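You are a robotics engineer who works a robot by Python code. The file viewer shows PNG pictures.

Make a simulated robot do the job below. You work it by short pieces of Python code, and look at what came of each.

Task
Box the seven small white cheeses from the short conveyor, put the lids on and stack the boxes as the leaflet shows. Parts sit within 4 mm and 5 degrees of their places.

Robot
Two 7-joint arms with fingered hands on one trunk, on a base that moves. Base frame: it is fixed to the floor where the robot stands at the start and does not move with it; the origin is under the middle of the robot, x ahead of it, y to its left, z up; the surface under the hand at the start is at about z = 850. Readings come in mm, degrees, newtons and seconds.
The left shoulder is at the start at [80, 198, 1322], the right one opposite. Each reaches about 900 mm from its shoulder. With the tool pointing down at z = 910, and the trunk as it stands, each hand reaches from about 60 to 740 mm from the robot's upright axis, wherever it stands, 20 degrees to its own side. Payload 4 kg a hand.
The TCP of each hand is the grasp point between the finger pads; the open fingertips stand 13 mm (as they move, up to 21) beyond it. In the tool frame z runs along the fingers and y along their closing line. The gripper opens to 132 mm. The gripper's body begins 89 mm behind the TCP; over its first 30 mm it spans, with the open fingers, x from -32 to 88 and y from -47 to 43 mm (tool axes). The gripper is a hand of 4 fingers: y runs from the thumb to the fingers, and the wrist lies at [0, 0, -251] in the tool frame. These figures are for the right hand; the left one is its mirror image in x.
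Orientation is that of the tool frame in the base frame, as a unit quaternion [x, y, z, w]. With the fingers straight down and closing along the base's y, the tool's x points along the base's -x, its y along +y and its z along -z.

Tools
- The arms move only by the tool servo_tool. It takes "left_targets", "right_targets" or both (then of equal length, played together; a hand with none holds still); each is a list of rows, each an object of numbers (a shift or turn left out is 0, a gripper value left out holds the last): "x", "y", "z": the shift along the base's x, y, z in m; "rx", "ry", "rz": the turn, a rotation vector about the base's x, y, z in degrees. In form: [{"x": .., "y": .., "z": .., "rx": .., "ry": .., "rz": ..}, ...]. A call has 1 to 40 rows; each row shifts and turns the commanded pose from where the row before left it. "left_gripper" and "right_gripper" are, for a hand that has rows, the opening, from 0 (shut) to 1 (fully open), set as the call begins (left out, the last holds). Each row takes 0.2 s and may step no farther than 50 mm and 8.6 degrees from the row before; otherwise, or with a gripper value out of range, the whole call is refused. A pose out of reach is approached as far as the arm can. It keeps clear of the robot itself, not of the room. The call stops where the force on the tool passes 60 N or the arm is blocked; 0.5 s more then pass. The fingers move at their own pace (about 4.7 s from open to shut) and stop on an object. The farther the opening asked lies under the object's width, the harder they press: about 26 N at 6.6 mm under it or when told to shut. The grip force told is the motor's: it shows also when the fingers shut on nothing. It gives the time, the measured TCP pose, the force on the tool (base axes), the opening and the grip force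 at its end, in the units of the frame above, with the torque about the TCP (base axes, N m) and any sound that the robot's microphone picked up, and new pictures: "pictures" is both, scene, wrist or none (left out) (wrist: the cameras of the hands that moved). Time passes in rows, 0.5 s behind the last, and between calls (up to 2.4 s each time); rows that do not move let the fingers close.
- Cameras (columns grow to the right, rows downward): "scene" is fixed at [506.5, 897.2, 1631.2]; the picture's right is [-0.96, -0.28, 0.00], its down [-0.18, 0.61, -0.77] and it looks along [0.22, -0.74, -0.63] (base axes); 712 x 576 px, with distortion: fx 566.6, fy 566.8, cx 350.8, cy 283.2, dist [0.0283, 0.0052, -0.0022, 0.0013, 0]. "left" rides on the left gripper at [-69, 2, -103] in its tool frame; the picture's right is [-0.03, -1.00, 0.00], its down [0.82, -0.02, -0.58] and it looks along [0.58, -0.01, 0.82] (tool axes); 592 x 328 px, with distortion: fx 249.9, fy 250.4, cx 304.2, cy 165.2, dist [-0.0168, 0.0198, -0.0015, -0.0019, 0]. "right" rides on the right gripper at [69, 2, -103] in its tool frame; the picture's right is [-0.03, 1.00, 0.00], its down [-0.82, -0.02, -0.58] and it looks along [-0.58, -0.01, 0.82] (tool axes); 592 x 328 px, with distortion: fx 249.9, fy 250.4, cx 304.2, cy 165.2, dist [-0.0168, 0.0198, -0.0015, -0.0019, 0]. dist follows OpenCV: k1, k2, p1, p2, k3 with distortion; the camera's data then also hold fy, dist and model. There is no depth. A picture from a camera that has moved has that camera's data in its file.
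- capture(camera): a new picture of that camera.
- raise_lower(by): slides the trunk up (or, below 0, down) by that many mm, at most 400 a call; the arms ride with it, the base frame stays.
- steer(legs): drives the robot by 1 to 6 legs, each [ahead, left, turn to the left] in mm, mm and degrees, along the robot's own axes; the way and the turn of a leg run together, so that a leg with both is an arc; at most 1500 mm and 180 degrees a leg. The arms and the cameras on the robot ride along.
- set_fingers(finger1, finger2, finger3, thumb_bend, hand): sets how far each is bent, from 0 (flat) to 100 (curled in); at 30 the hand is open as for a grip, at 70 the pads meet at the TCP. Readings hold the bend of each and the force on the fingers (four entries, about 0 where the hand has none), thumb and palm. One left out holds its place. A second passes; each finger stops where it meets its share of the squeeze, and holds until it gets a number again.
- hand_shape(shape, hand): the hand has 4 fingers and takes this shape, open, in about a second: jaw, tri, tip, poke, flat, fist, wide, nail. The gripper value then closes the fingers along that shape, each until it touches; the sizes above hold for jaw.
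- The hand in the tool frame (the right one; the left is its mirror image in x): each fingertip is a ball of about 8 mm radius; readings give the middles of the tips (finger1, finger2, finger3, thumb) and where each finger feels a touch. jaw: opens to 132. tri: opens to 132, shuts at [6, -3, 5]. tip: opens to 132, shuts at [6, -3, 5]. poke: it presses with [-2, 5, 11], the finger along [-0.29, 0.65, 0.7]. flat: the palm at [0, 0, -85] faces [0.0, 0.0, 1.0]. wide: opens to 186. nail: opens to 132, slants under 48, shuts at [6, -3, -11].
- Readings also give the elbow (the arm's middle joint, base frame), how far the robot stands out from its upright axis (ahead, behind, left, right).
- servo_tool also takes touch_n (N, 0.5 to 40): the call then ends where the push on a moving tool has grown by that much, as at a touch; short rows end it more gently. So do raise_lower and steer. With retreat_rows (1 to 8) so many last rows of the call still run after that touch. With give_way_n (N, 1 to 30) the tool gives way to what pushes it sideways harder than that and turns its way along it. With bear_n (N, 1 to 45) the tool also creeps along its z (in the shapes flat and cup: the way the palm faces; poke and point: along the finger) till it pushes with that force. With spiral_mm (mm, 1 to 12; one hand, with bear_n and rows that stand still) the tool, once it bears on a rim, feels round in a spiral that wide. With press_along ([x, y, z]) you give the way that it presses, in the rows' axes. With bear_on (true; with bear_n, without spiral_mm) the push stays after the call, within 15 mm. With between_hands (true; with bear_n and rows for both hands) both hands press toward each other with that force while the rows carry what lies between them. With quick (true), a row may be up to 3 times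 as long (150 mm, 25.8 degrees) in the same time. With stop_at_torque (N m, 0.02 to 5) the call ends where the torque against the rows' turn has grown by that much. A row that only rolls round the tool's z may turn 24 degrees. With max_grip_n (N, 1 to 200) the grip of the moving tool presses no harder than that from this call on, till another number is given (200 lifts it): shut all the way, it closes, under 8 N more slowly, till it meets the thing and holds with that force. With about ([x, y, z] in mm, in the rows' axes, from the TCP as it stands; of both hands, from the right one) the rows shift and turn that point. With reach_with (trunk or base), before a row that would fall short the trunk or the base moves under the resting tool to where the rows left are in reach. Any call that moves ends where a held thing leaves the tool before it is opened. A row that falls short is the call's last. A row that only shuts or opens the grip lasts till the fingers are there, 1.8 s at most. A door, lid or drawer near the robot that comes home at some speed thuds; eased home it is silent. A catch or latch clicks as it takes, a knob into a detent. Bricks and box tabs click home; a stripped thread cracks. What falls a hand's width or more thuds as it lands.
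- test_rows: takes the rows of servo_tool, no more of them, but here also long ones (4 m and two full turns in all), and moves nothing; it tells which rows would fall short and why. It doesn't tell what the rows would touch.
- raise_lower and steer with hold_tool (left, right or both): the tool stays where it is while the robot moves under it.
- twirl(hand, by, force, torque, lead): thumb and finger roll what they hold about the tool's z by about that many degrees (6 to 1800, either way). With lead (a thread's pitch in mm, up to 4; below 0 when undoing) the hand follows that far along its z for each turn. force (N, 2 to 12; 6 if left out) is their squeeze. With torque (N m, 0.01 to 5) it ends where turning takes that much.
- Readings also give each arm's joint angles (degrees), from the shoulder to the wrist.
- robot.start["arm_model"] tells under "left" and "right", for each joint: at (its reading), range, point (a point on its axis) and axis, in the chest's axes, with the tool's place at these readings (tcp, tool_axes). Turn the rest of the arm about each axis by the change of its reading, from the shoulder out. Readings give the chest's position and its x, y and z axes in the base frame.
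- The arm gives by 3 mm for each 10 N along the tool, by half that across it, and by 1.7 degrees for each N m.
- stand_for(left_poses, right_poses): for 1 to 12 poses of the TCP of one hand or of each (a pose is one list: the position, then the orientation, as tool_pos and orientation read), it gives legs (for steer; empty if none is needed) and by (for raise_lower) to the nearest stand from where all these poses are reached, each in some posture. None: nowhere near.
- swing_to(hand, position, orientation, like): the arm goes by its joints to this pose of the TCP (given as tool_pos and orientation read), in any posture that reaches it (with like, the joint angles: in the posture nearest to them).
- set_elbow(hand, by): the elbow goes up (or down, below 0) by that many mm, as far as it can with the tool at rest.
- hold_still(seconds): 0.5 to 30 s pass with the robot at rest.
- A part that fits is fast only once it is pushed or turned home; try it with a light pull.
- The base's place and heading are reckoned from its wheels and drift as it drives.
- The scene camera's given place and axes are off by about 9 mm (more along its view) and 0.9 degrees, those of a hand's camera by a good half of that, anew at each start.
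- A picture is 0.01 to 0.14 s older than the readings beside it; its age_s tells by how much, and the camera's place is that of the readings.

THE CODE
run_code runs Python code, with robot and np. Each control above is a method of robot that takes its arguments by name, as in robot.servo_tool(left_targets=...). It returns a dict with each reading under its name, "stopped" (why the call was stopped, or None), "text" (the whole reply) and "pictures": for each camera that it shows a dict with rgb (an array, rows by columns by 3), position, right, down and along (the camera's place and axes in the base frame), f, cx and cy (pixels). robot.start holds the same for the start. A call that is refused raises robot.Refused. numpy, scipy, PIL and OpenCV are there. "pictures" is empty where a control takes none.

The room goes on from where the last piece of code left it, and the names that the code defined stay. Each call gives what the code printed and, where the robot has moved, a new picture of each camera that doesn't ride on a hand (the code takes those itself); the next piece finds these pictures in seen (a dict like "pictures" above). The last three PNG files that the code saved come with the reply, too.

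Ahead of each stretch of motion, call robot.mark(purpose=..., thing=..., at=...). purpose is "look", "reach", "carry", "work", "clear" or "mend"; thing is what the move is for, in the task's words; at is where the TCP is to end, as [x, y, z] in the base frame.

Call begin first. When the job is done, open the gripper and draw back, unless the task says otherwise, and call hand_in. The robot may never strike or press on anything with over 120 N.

Request:
begin()

```text
The code runs in /workdir/runs/start0.
clock: 0.0
left_tool_pos: [495.6, 186.3, 987.2]
left_orientation: [0.0, 1.0, 0.0, 0.0]
left_force: [0.6, 0.1, -0.4]
left_torque: [0.03, -0.02, 0.02]
left_grip_width: 131.8
left_gripper_force: 0.1
left_shape: jaw
left_bend: [30.0, 30.0, 30.0, 30.0]
left_finger forces: [0.0, 0.0, 0.0, 0.1, 0.1, 0.0]
left_fingertips: [[-18.0, 73.8, 5.2], [17.5, 73.5, 4.5], [17.6, -74.2, 5.1], [-17.3, -74.1, 4.3]]
left_joint angles: [-1.7, -14.3, 81.6, 50.7, 106.4, 163.3, -161.9]
left_elbow: [208.3, 192.2, 1129.4]
right_tool_pos: [557.0, -169.7, 1056.7]
right_orientation: [-0.001, 1.0, 0.001, 0.0]
right_force: [0.5, 0.5, 0.2]
right_torque: [0.02, 0.03, -0.01]
right_grip_width: 131.9
right_gripper_force: 0.1
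right_shape: jaw
right_bend: [30.0, 30.0, 30.0, 30.0]
right_finger forces: [0.0, 0.0, 0.1, 0.0, 0.0, 0.1]
right_fingertips: [[17.2, 73.8, 4.6], [-18.1, 73.9, 5.1], [-18.1, -73.2, 5.4], [18.2, -73.8, 4.7]]
right_joint angles: [-3.3, 8.1, 83.7, 26.4, 105.7, 164.0, 19.0]
right_elbow: [270.8, -184.6, 1196.9]
trunk travel left (down, up): [-732.0, 108.0]
robot x, y, heading: [-1.5, -0.5, -0.0]
stands out: [615.0, 275.0, 275.0, 275.0]
chest position: [2.7, -0.1, 1322.8]
chest axes: [[1.0, 0.0, -0.0025], [0.0, 1.0, 0.0], [0.0025, 0.0, 1.0]]
at 0 s; pictures: scene
```

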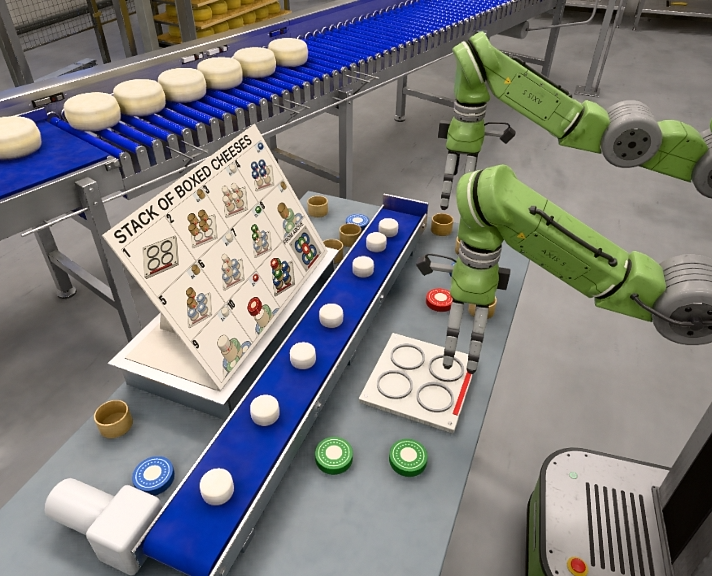

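```python
from PIL import Image
import cv2, json
print(robot.start.keys())
def save(p,name,s=1):
    im=Image.fromarray(p['rgb'] if isinstance(p,dict) else p)
    if s!=1: im=im.resize((int(im.width*s),int(im.height*s)),Image.LANCZOS)
    im.save(name)
P0={}
for c in ['scene','left','right']:
    r=robot.capture(camera=c)
    P0[c]=r['pictures'][c]
    print(c,{k:v for k,v in P0[c].items() if k!='rgb'})
    save(P0[c],c+'0.png',2)
print(robot.start['arm_model'])
```

```text
dict_keys(['stopped', 'text', 'clock', 'left_tool_pos', 'left_orientation', 'left_force', 'left_torque', 'left_grip_width', 'left_gripper_force', 'left_shape', 'left_bend', 'left_finger forces', 'left_fingertips', 'left_joint angles', 'left_elbow', 'right_tool_pos', 'right_orientation', 'right_force', 'right_torque', 'right_grip_width', 'right_gripper_force', 'right_shape', 'right_bend', 'right_finger forces', 'right_fingertips', 'right_joint angles', 'right_elbow', 'trunk travel left (down, up)', 'robot x, y, heading', 'stands out', 'chest position', 'chest axes', 'pictures', 'arm_model'])
scene {'position': array([ 506.5,  897.2, 1631.2]), 'right': array([-0.9596, -0.2813,  0.    ]), 'down': array([-0.1785,  0.6089, -0.7729]), 'along': array([ 0.2174, -0.7417, -0.6345]), 'f': 566.6, 'cx': 350.8, 'cy': 283.2, 'fy': 566.8, 'dist': array([ 0.0283,  0.0052, -0.0022,  0.0013,  0.    ]), 'model': 'radial', 'age_s': 0.122}
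left {'position': array([ 565.6,  186.4, 1090.5]), 'right': array([ 2.450e-02, -9.997e-01, -4.000e-04]), 'down': array([-0.8153, -0.0202,  0.5787]), 'along': array([-0.5785, -0.0138, -0.8156]), 'f': 249.9, 'cx': 304.2, 'cy': 165.2, 'fy': 250.4, 'dist': array([-0.0168,  0.0198, -0.0015, -0.0019,  0.    ]), 'model': 'radial', 'age_s': 0.107}
right {'position': array([ 489.9, -168. , 1160.1]), 'right': array([2.460e-02, 9.997e-01, 5.000e-04]), 'down': array([ 0.8158, -0.0203,  0.5781]), 'along': array([ 0.5779, -0.0139, -0.8161]), 'f': 249.9, 'cx': 304.2, 'cy': 165.2, 'fy': 250.4, 'dist': array([-0.0168,  0.0198, -0.0015, -0.0019,  0.    ]), 'model': 'radial', 'age_s': 0.103}
{'left': {'at': [-1.68, -14.35, 81.62, 50.71, 106.4, 163.25, -161.91], 'range': [[-107.0, 107.0], [-66.0, 124.0], [-26.0, 95.0], [2.0, 147.0], [-164.0, 164.0], [-164.0, 164.0], [-172.0, 172.0]], 'point': [[76.5, 197.5, 100.4], [76.7, 197.5, 0.3], [35.5, 198.7, -162.5], [204.4, 193.7, -193.7], [307.4, 190.7, -179.4], [490.3, 185.3, -81.6], [490.6, 185.3, -151.6]], 'axis': [[-0.0025, 0.0, 1.0], [-0.0293, -0.9996, -0.0001], [-0.0293, -0.9996, -0.0001], [-0.0293, -0.9996, -0.0001], [-0.8815, 0.0259, -0.4715], [-0.8252, 0.2688, 0.4968], [-0.0041, 0.0, 1.0]], 'slides': [False, False, False, False, False, False, False], 'tcp': [491.3, 185.3, -332.9], 'tool_axes': [[-1.0, -0.0001, -0.0041], [-0.0001, 1.0, 0.0], [0.0041, 0.0, -1.0]]}, 'right': {'at': [-3.32, 8.07, 83.67, 26.42, 105.71, 163.99, 19.03], 'range': [[-107.0, 107.0], [-66.0, 124.0], [-26.0, 95.0], [2.0, 147.0], [-164.0, 164.0], [-164.0, 164.0], [-172.0, 172.0]], 'point': [[76.5, -197.6, 100.4], [76.7, -197.6, 0.3], [100.7, -196.2, -165.9], [267.1, -186.6, -124.3], [369.9, -180.6, -109.8], [552.3, -170.0, -11.3], [552.6, -170.0, -81.3]], 'axis': [[0.0025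, 0.0, -1.0], [0.0579, -0.9983, 0.0001], [0.0579, -0.9983, 0.0001], [0.0579, -0.9983, 0.0001], [0.8789, 0.051, 0.4743], [0.8207, 0.2824, -0.4967], [0.0042, 0.0002, -1.0]], 'slides': [False, False, False, False, False, False, False], 'tcp': [553.4, -170.0, -262.7], 'tool_axes': [[-1.0, 0.0, -0.0042], [0.0, 1.0, 0.0002], [0.0042, 0.0002, -1.0]]}}
at 0 s; pictures: scene0.png, left0.png, right0.png
```

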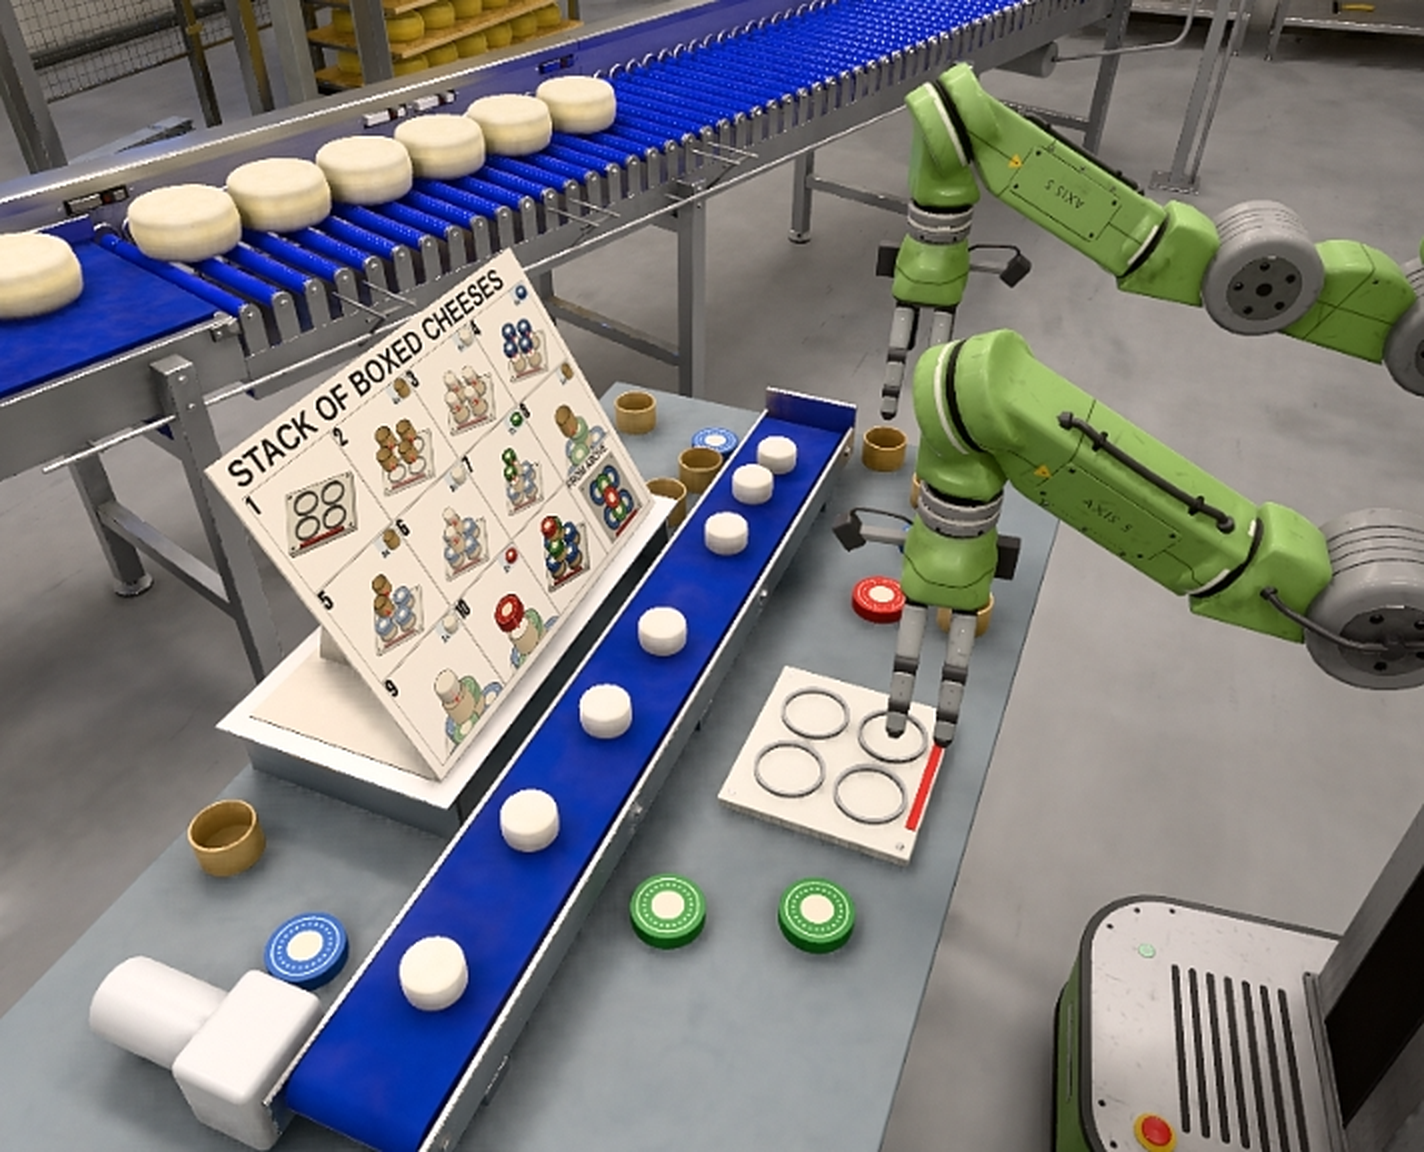

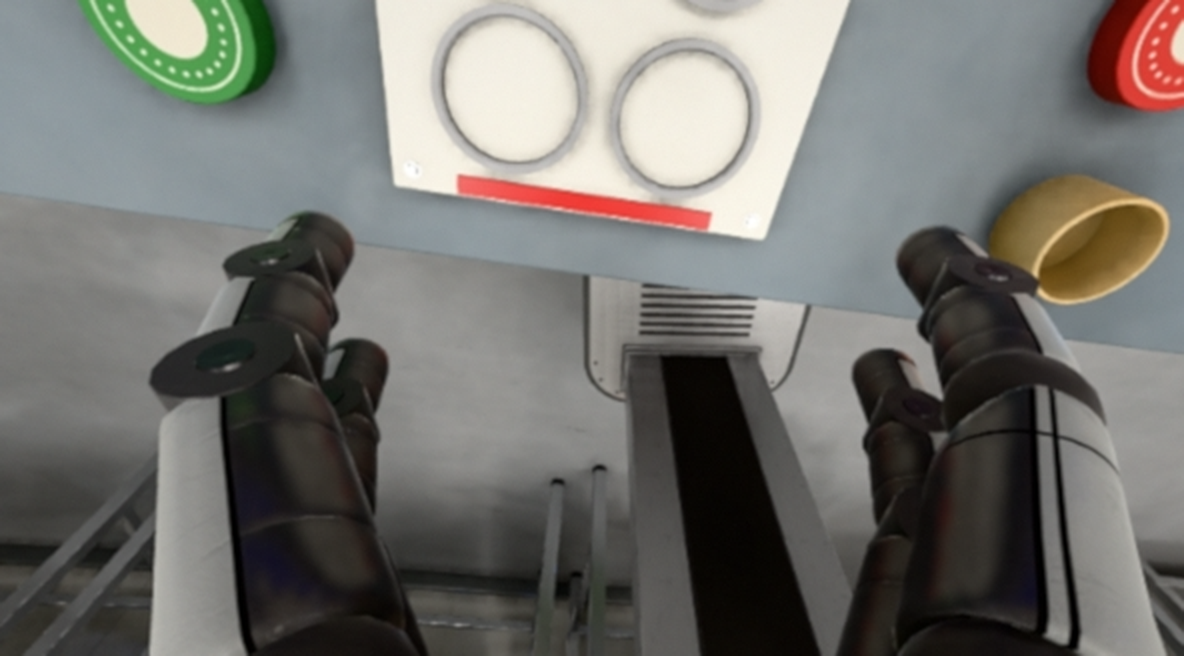

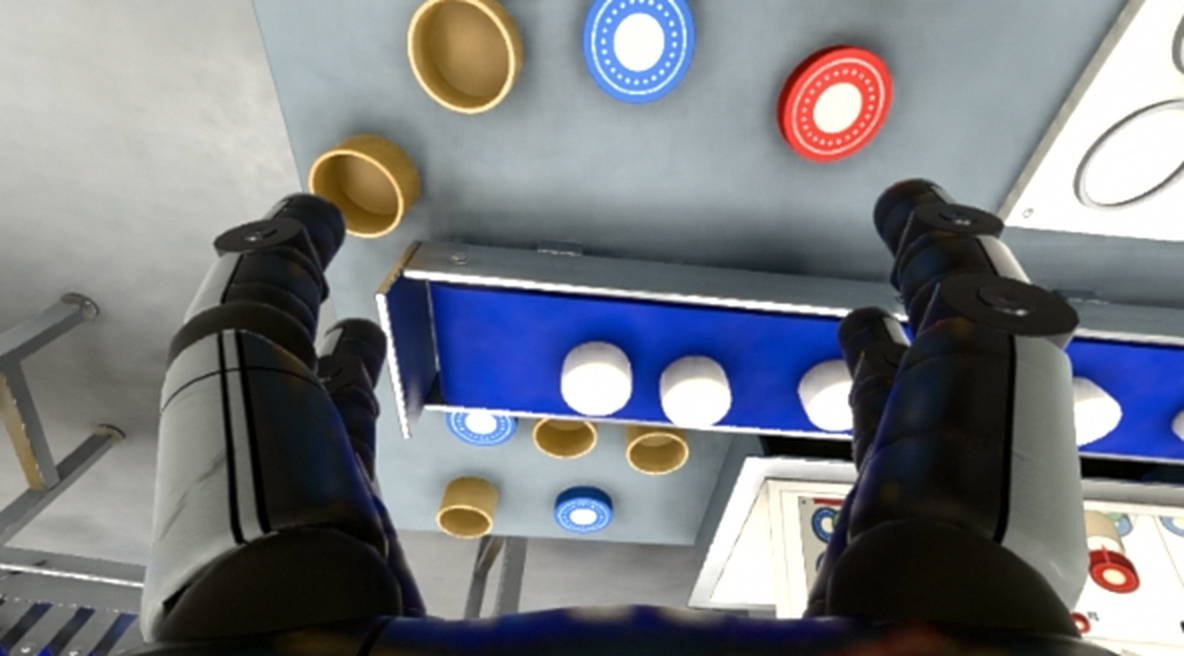

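```python
def avgcap(c,n=8):
    ps=[robot.capture(camera=c)['pictures'][c] for _ in range(n)]
    p=dict(ps[-1]); p['rgb']=np.clip(np.mean([q['rgb'].astype(float) for q in ps],0),0,255).astype(np.uint8)
    print(np.abs(ps[0]['rgb'].astype(float)-ps[1]['rgb']).mean())
    return p
S0=avgcap('scene',10)
src=np.float32([[206,468],[508,248],[655,500],[440,778]])/2
W,H=1600,1200
M=cv2.getPerspectiveTransform(src,np.float32([[0,0],[W,0],[W,H],[0,H]]))
im=cv2.warpPerspective(S0['rgb'],M,(W,H),flags=cv2.INTER_CUBIC)
save(im,'leaf.png')
```

```text
0.7927054073033708
at 0 s; pictures: leaf.png
```

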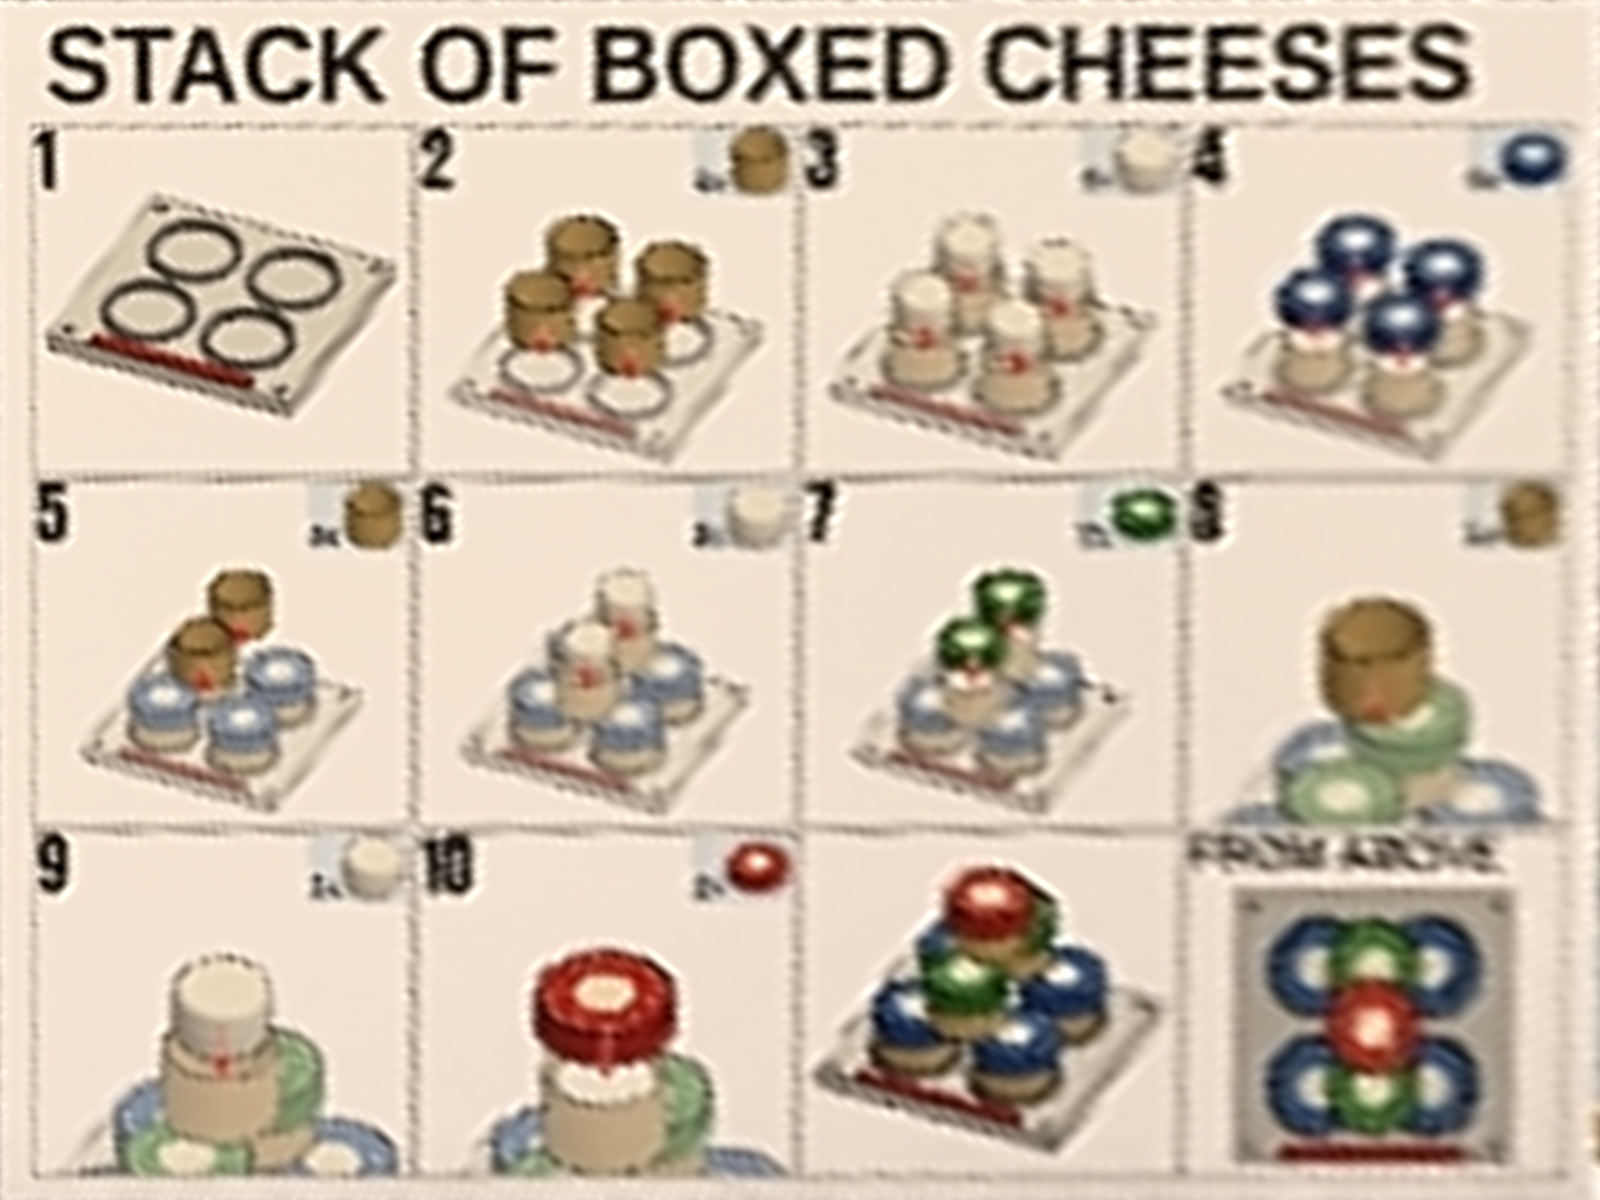

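```python
from scipy.spatial.transform import Rotation as Rot
from scipy.optimize import least_squares
L0=avgcap('left',4); R0=avgcap('right',4)
def Kof(p): return np.array([[p['f'],0,p['cx']],[0,p['fy'],p['cy']],[0,0,1.]])
def Rof(p):
    R=np.array([p['right'],p['down'],p['along']]).T
    u,s,v=np.linalg.svd(R); return u@v
def ray(p,uv):
    uv=np.array(uv,float).reshape(-1,1,2)
    n=cv2.undistortPoints(uv,Kof(p),np.array(p['dist'])).reshape(-1,2)
    d=np.c_[n,np.ones(len(n))]@Rof(p).T
    return d/np.linalg.norm(d,axis=1)[:,None]
def onz(p,uv,z):
    d=ray(p,uv); t=(z-p['position'][2])/d[:,2]
    return np.squeeze(p['position']+d*t[:,None])
def proj(p,X):
    X=np.array(X,float).reshape(-1,3)
    Xc=(X-p['position'])@Rof(p)
    x=Xc[:,0]/Xc[:,2]; y=Xc[:,1]/Xc[:,2]
    k1,k2,p1,p2,k3=p['dist']; r2=x*x+y*y
    g=1+k1*r2+k2*r2*r2+k3*r2**3
    xd=x*g+2*p1*x*y+p2*(r2+2*x*x); yd=y*g+p1*(r2+2*y*y)+2*p2*x*y
    return np.c_[p['f']*xd+p['cx'],p['fy']*yd+p['cy']]
def ortho(p,z,x0,x1,y0,y1,s=1.0,grid=50):
    # up = +x, left = +y
    xs=np.arange(x1,x0,-1/s); ys=np.arange(y1,y0,-1/s)
    Y,X=np.meshgrid(ys,xs)
    P=np.c_[X.ravel(),Y.ravel(),np.full(X.size,z)]
    uv=proj(p,P); 
    bad=((P-p['position'])@Rof(p))[:,2]<=1
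    uv[bad]=-10
    im=cv2.remap(p['rgb'],uv[:,0].reshape(X.shape).astype(np.float32),uv[:,1].reshape(X.shape).astype(np.float32),cv2.INTER_CUBIC)
    if grid:
        for x in range(int(np.ceil(x0/grid))*grid,int(x1),grid):
            r=int((x1-x)*s); cv2.line(im,(0,r),(im.shape[1],r),(255,255,0),1); cv2.putText(im,str(x),(2,r-2),0,0.45,(255,0,255),1)
        for y in range(int(np.ceil(y0/grid))*grid,int(y1),grid):
            c=int((y1-y)*s); cv2.line(im,(c,0),(c,im.shape[0]),(255,255,0),1); cv2.putText(im,str(y),(c+2,12),0,0.45,(255,0,255),1)
    return im
save(ortho(S0,850,350,1150,-600,650,1.2,100),'o1.png')
save(ortho(R0,850,350,1150,-600,650,1.2,100),'o2.png')
save(ortho(L0,850,350,1150,-600,650,1.2,100),'o3.png')
```

```text
10.287642825752583
5.826013513513513
at 0 s; pictures: o1.png, o2.png, o3.png
```

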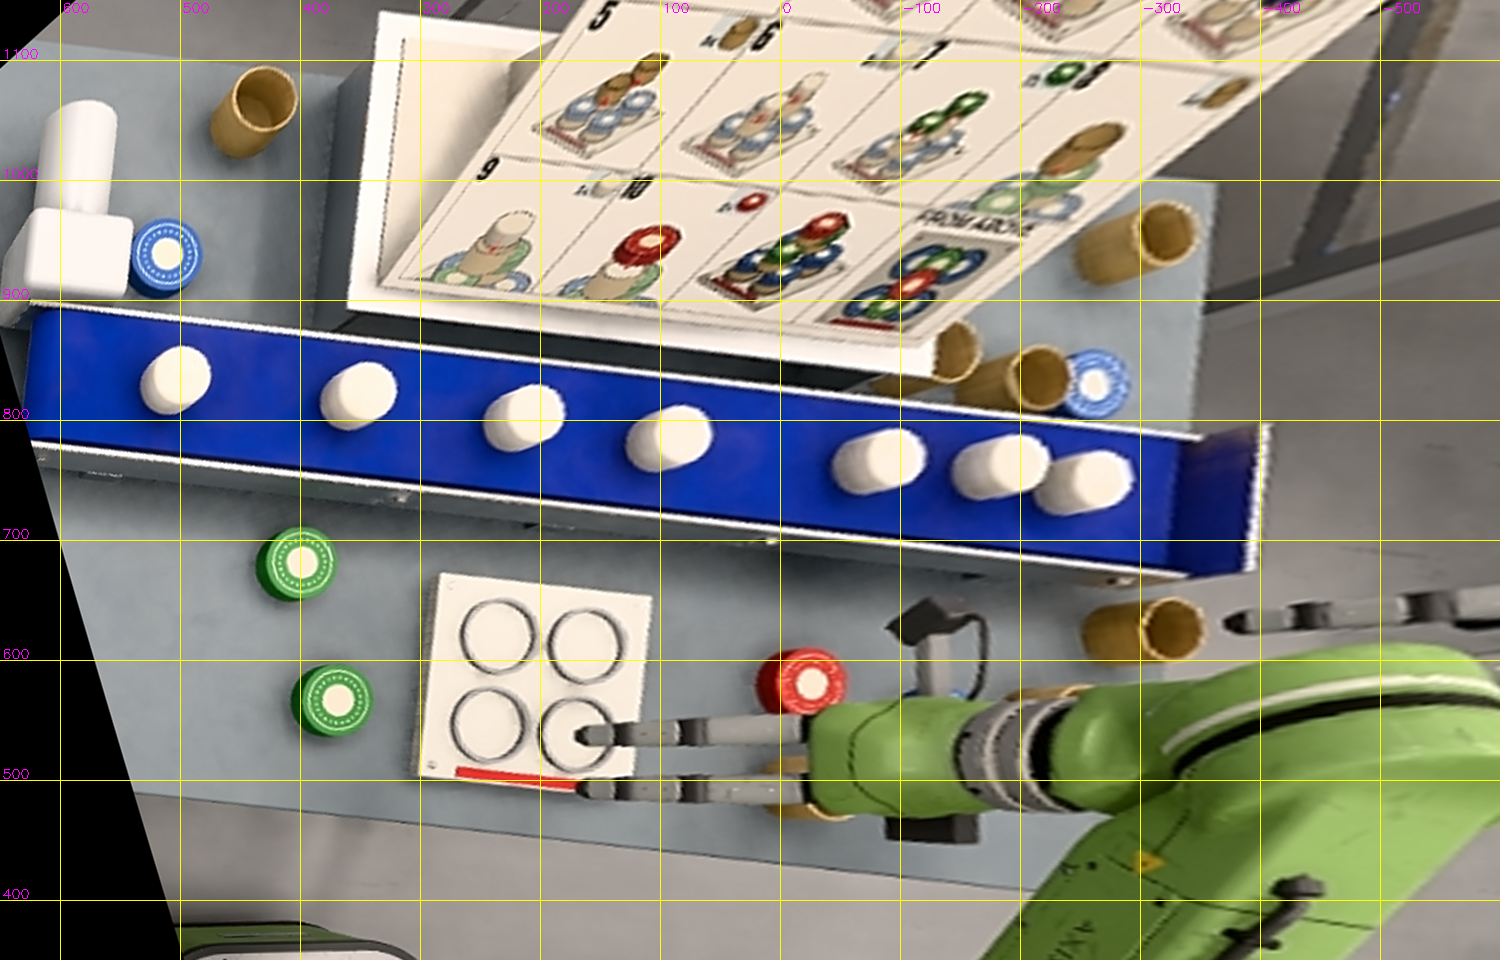

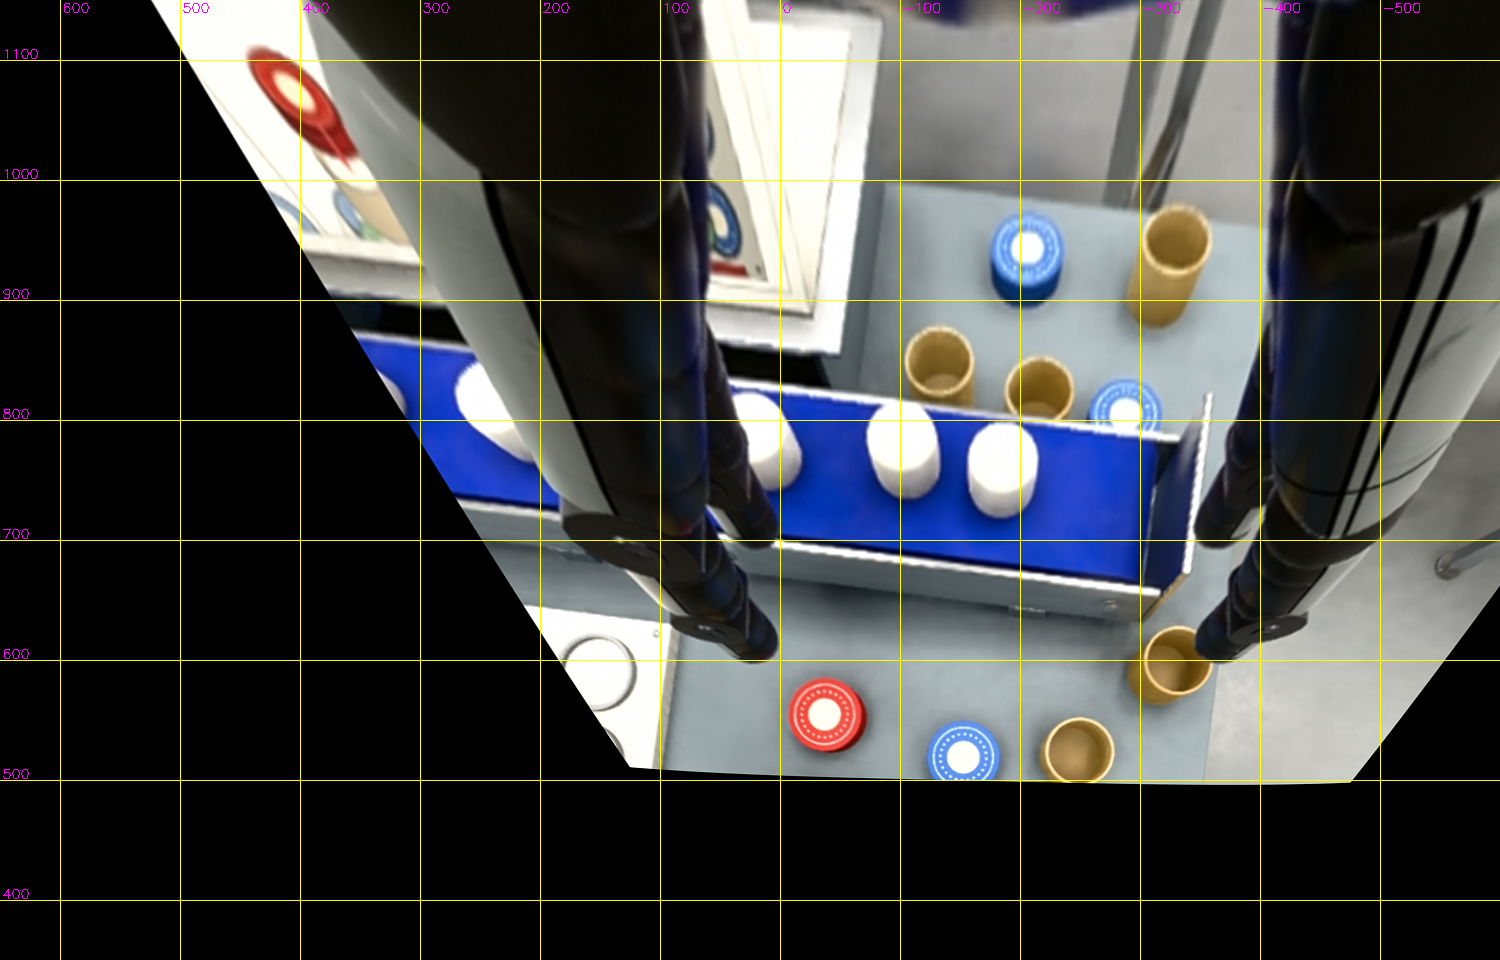

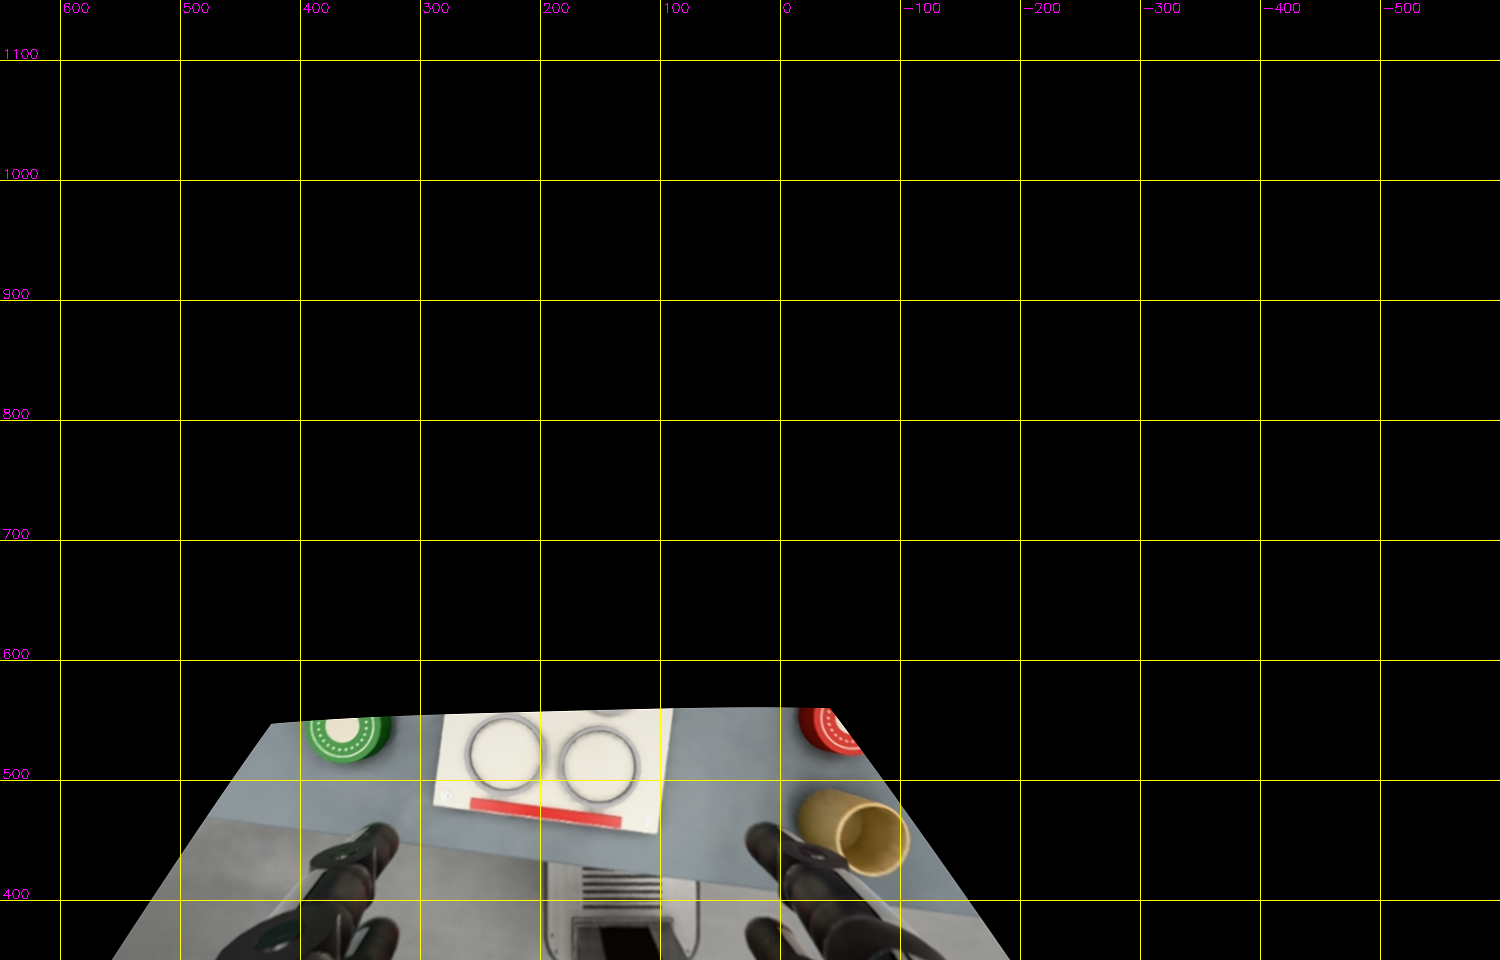

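```python
qd=[0,1,0,0]; qf=[1,0,0,0]
def sf(**k):
    try:
        r=robot.stand_for(**k); print({a:b for a,b in r.items() if a not in('pictures',)} if r else r)
    except Exception as e: print('ERR',e)
sf(left_poses=[[1020,440,875]+qd])
sf(left_poses=[[915,505,865]+qd])
sf(right_poses=[[905,-312,875]+qd])
sf(right_poses=[[922,-203,865]+qd])
sf(right_poses=[[805,-135,875]+qd])
sf(right_poses=[[597,230,890]+qd])
sf(right_poses=[[922,-203,865]+qd,[905,-312,875]+qd,[597,230,890]+qd,[512,151,890]+qd],left_poses=[[1020,440,875]+qd,[915,505,865]+qd,[512,151,890]+qd])
save(S0['rgb'][380:576,440:712],'c1.png',5)
save(L0['rgb'][110:328,180:460],'c2.png',5)
save(R0['rgb'][130:328,0:400],'c3.png',4)
```

```text
{'stopped': None, 'text': 'legs: [[450.0, 150.0, 0.0]]\nby: -100.0', 'legs': [[450.0, 150.0, 0.0]], 'by': -100.0}
{'stopped': None, 'text': 'legs: [[375.0, 225.0, 0.0]]\nby: 0.0', 'legs': [[375.0, 225.0, 0.0]], 'by': 0.0}
{'stopped': None, 'text': 'legs: [[375.0, 75.0, 0.0]]\nby: -100.0', 'legs': [[375.0, 75.0, 0.0]], 'by': -100.0}
{'stopped': None, 'text': 'legs: [[375.0, 75.0, 0.0]]\nby: 0.0', 'legs': [[375.0, 75.0, 0.0]], 'by': 0.0}
{'stopped': None, 'text': 'legs: [[225.0, 0.0, 0.0]]\nby: -100.0', 'legs': [[225.0, 0.0, 0.0]], 'by': -100.0}
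{'stopped': None, 'text': 'legs: [[150.0, 150.0, 0.0]]\nby: 0.0', 'legs': [[150.0, 150.0, 0.0]], 'by': 0.0}
{'stopped': None, 'text': 'legs: [[450.0, 150.0, 0.0]]\nby: 0.0', 'legs': [[450.0, 150.0, 0.0]], 'by': 0.0}
at 0 s; pictures: scene, c1.png, c2.png, c3.png
```

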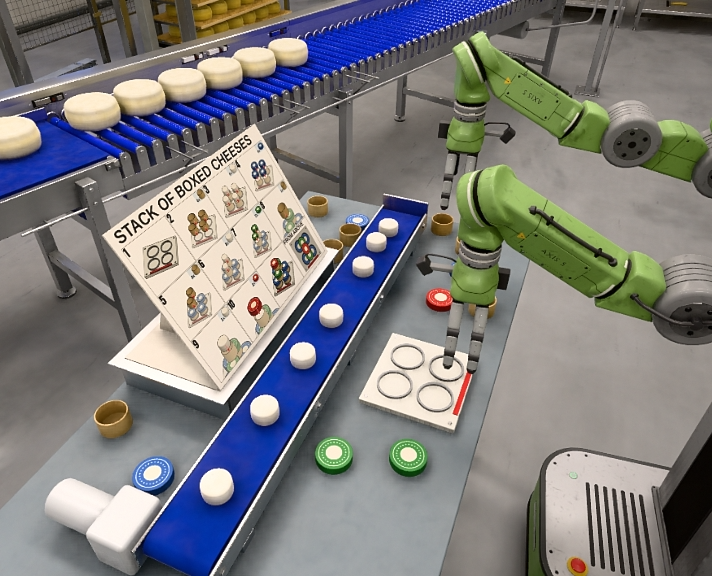

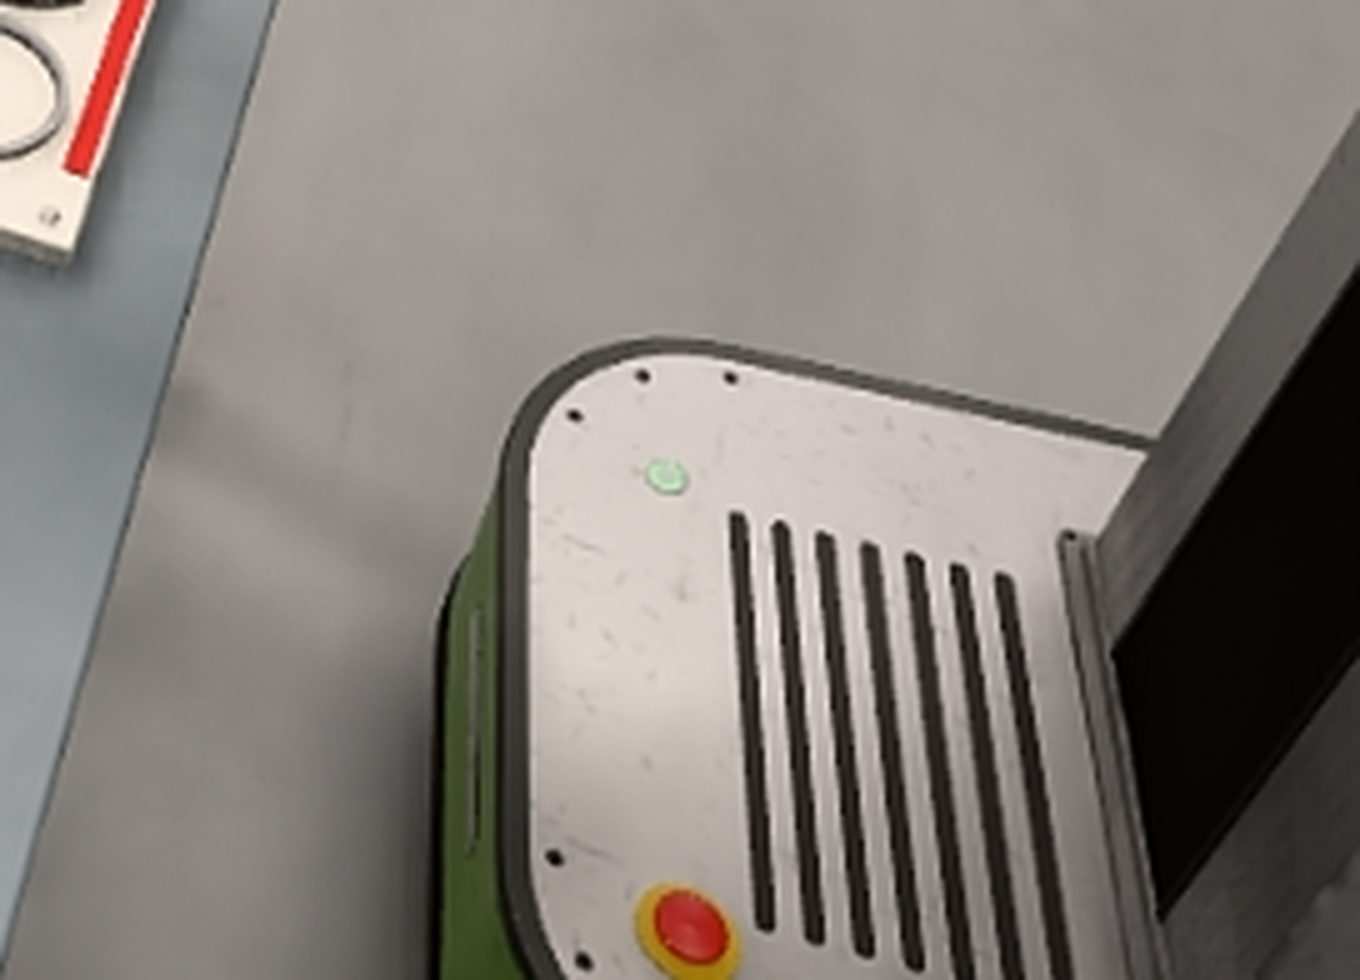

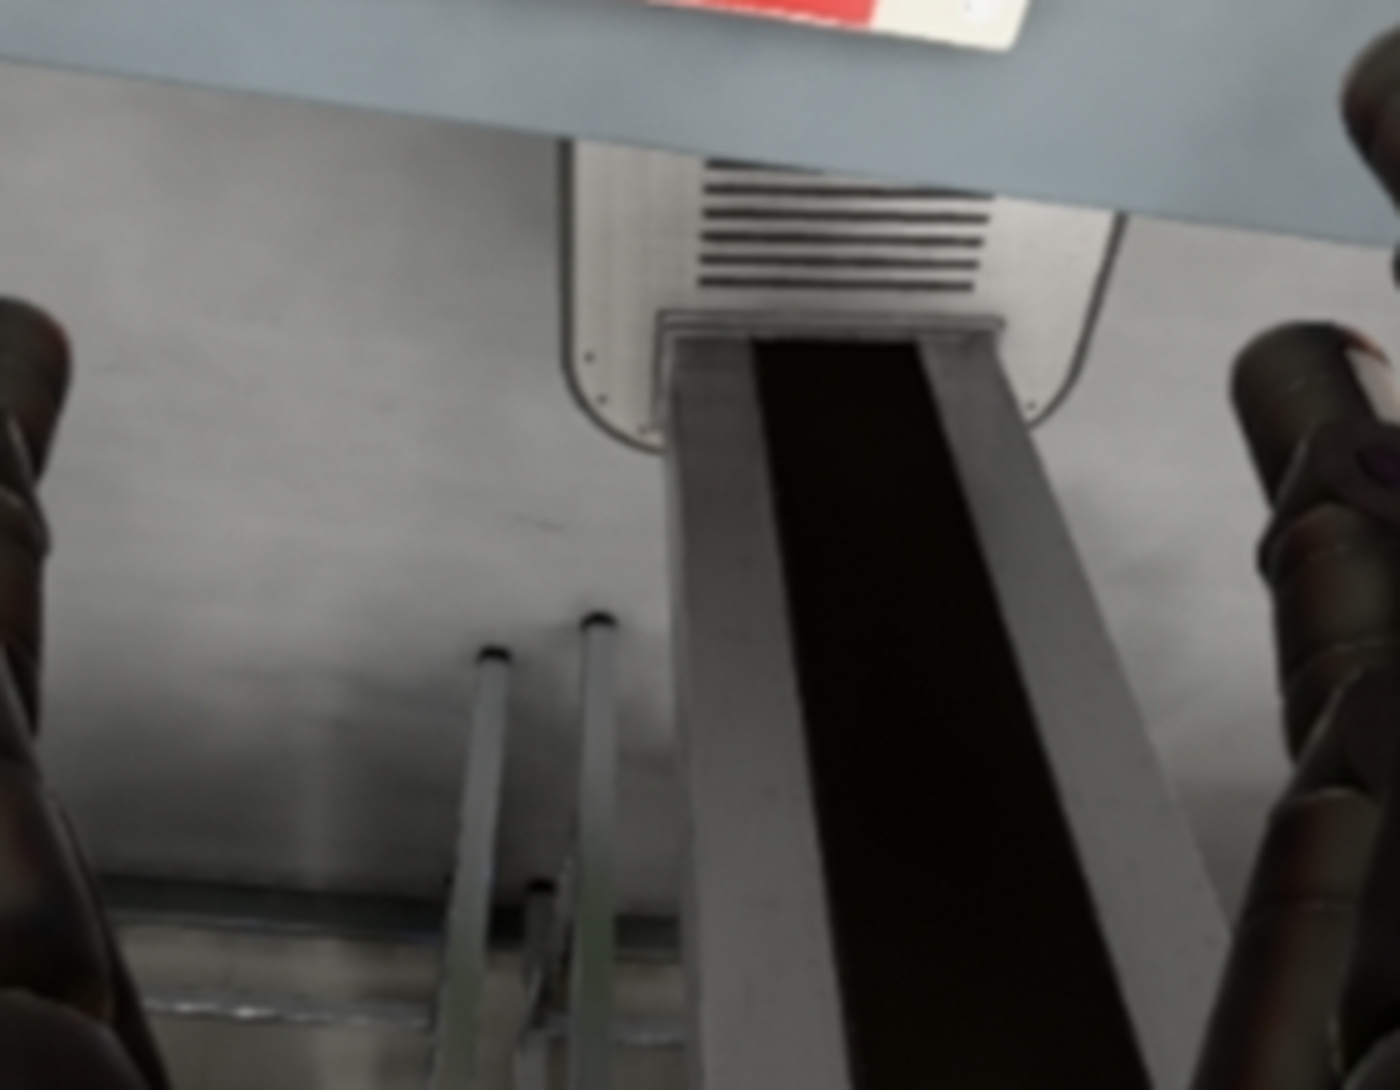

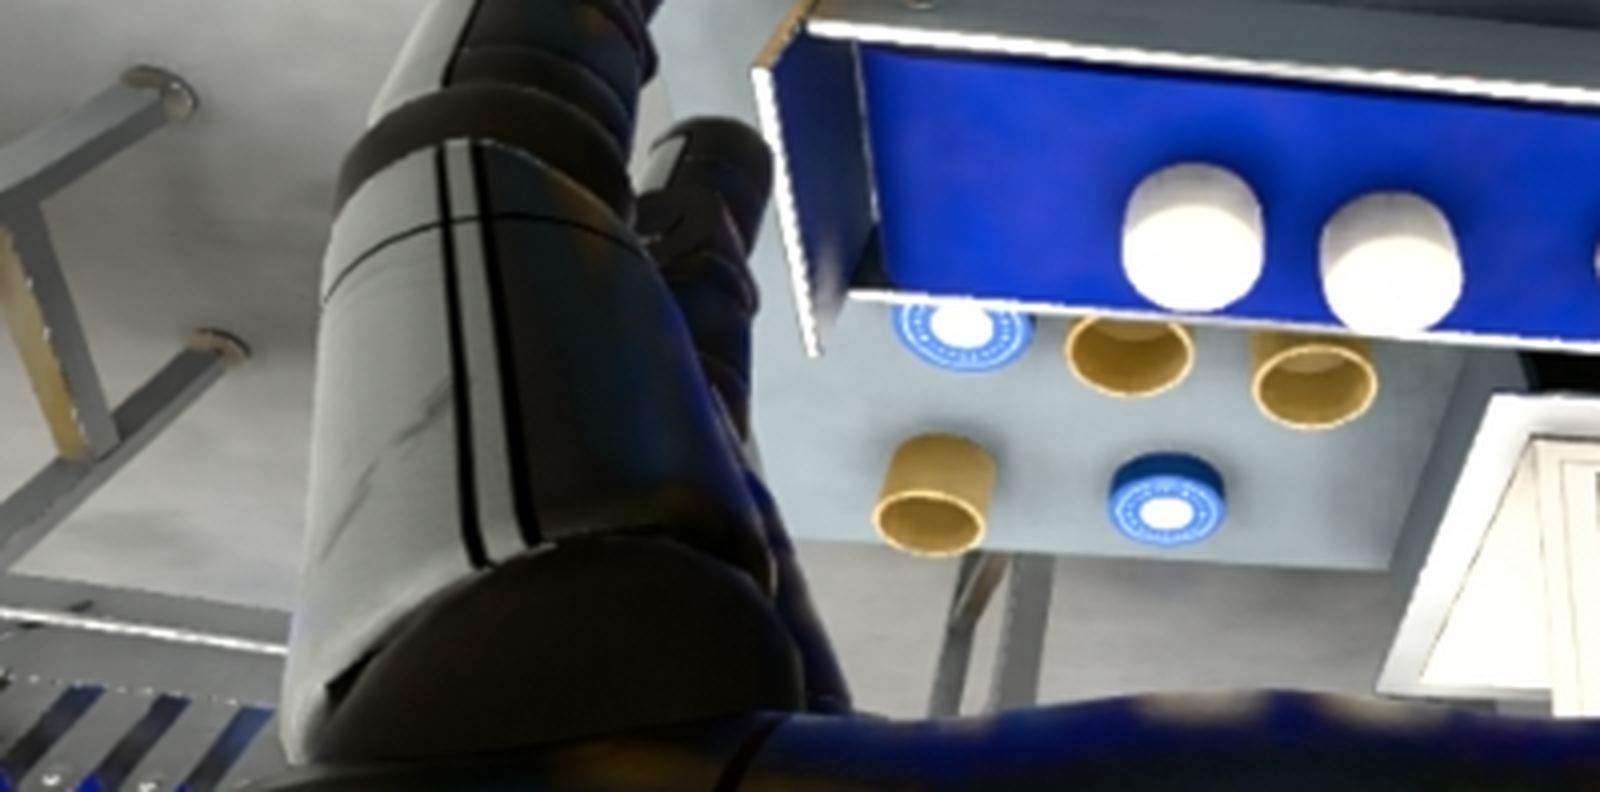

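```python
def crop(p,u0,v0,u1,v1,s,name,pts=None,grid=20):
    rgb=p['rgb'] if isinstance(p,dict) else p
    im=cv2.resize(rgb[v0:v1,u0:u1],None,fx=s,fy=s,interpolation=cv2.INTER_CUBIC)
    if grid:
        for u in range(-(-u0//grid)*grid,u1,grid):
            c=int((u-u0+.5)*s); cv2.line(im,(c,0),(c,8),(255,0,255),1); cv2.putText(im,str(u),(c+2,20),0,0.4,(255,0,255),1)
        for v in range(-(-v0//grid)*grid,v1,grid):
            c=int((v-v0+.5)*s); cv2.line(im,(0,c),(8,c),(255,0,255),1); cv2.putText(im,str(v),(10,c+4),0,0.4,(255,0,255),1)
    if pts is not None:
        cols=[(255,0,0),(0,255,0),(255,0,255),(0,255,255),(255,255,0),(255,128,0)]
        for i,P in enumerate(pts):
            for q in np.array(P).reshape(-1,2):
                if np.all(np.isfinite(q)) and abs(q).max()<5000: cv2.circle(im,(int(round((q[0]-u0+.5)*s-.5)),int(round((q[1]-v0+.5)*s-.5))),1,cols[i%6],-1)
    if name: Image.fromarray(im).save(name)
    return im
crop(R0,140,0,470,130,5,'c1.png')
crop(S0,300,320,500,490,7,'c2.png')
crop(S0,80,330,330,520,6,'c3.png')
```

```text
at 0 s; pictures: c1.png, c2.png, c3.png
```

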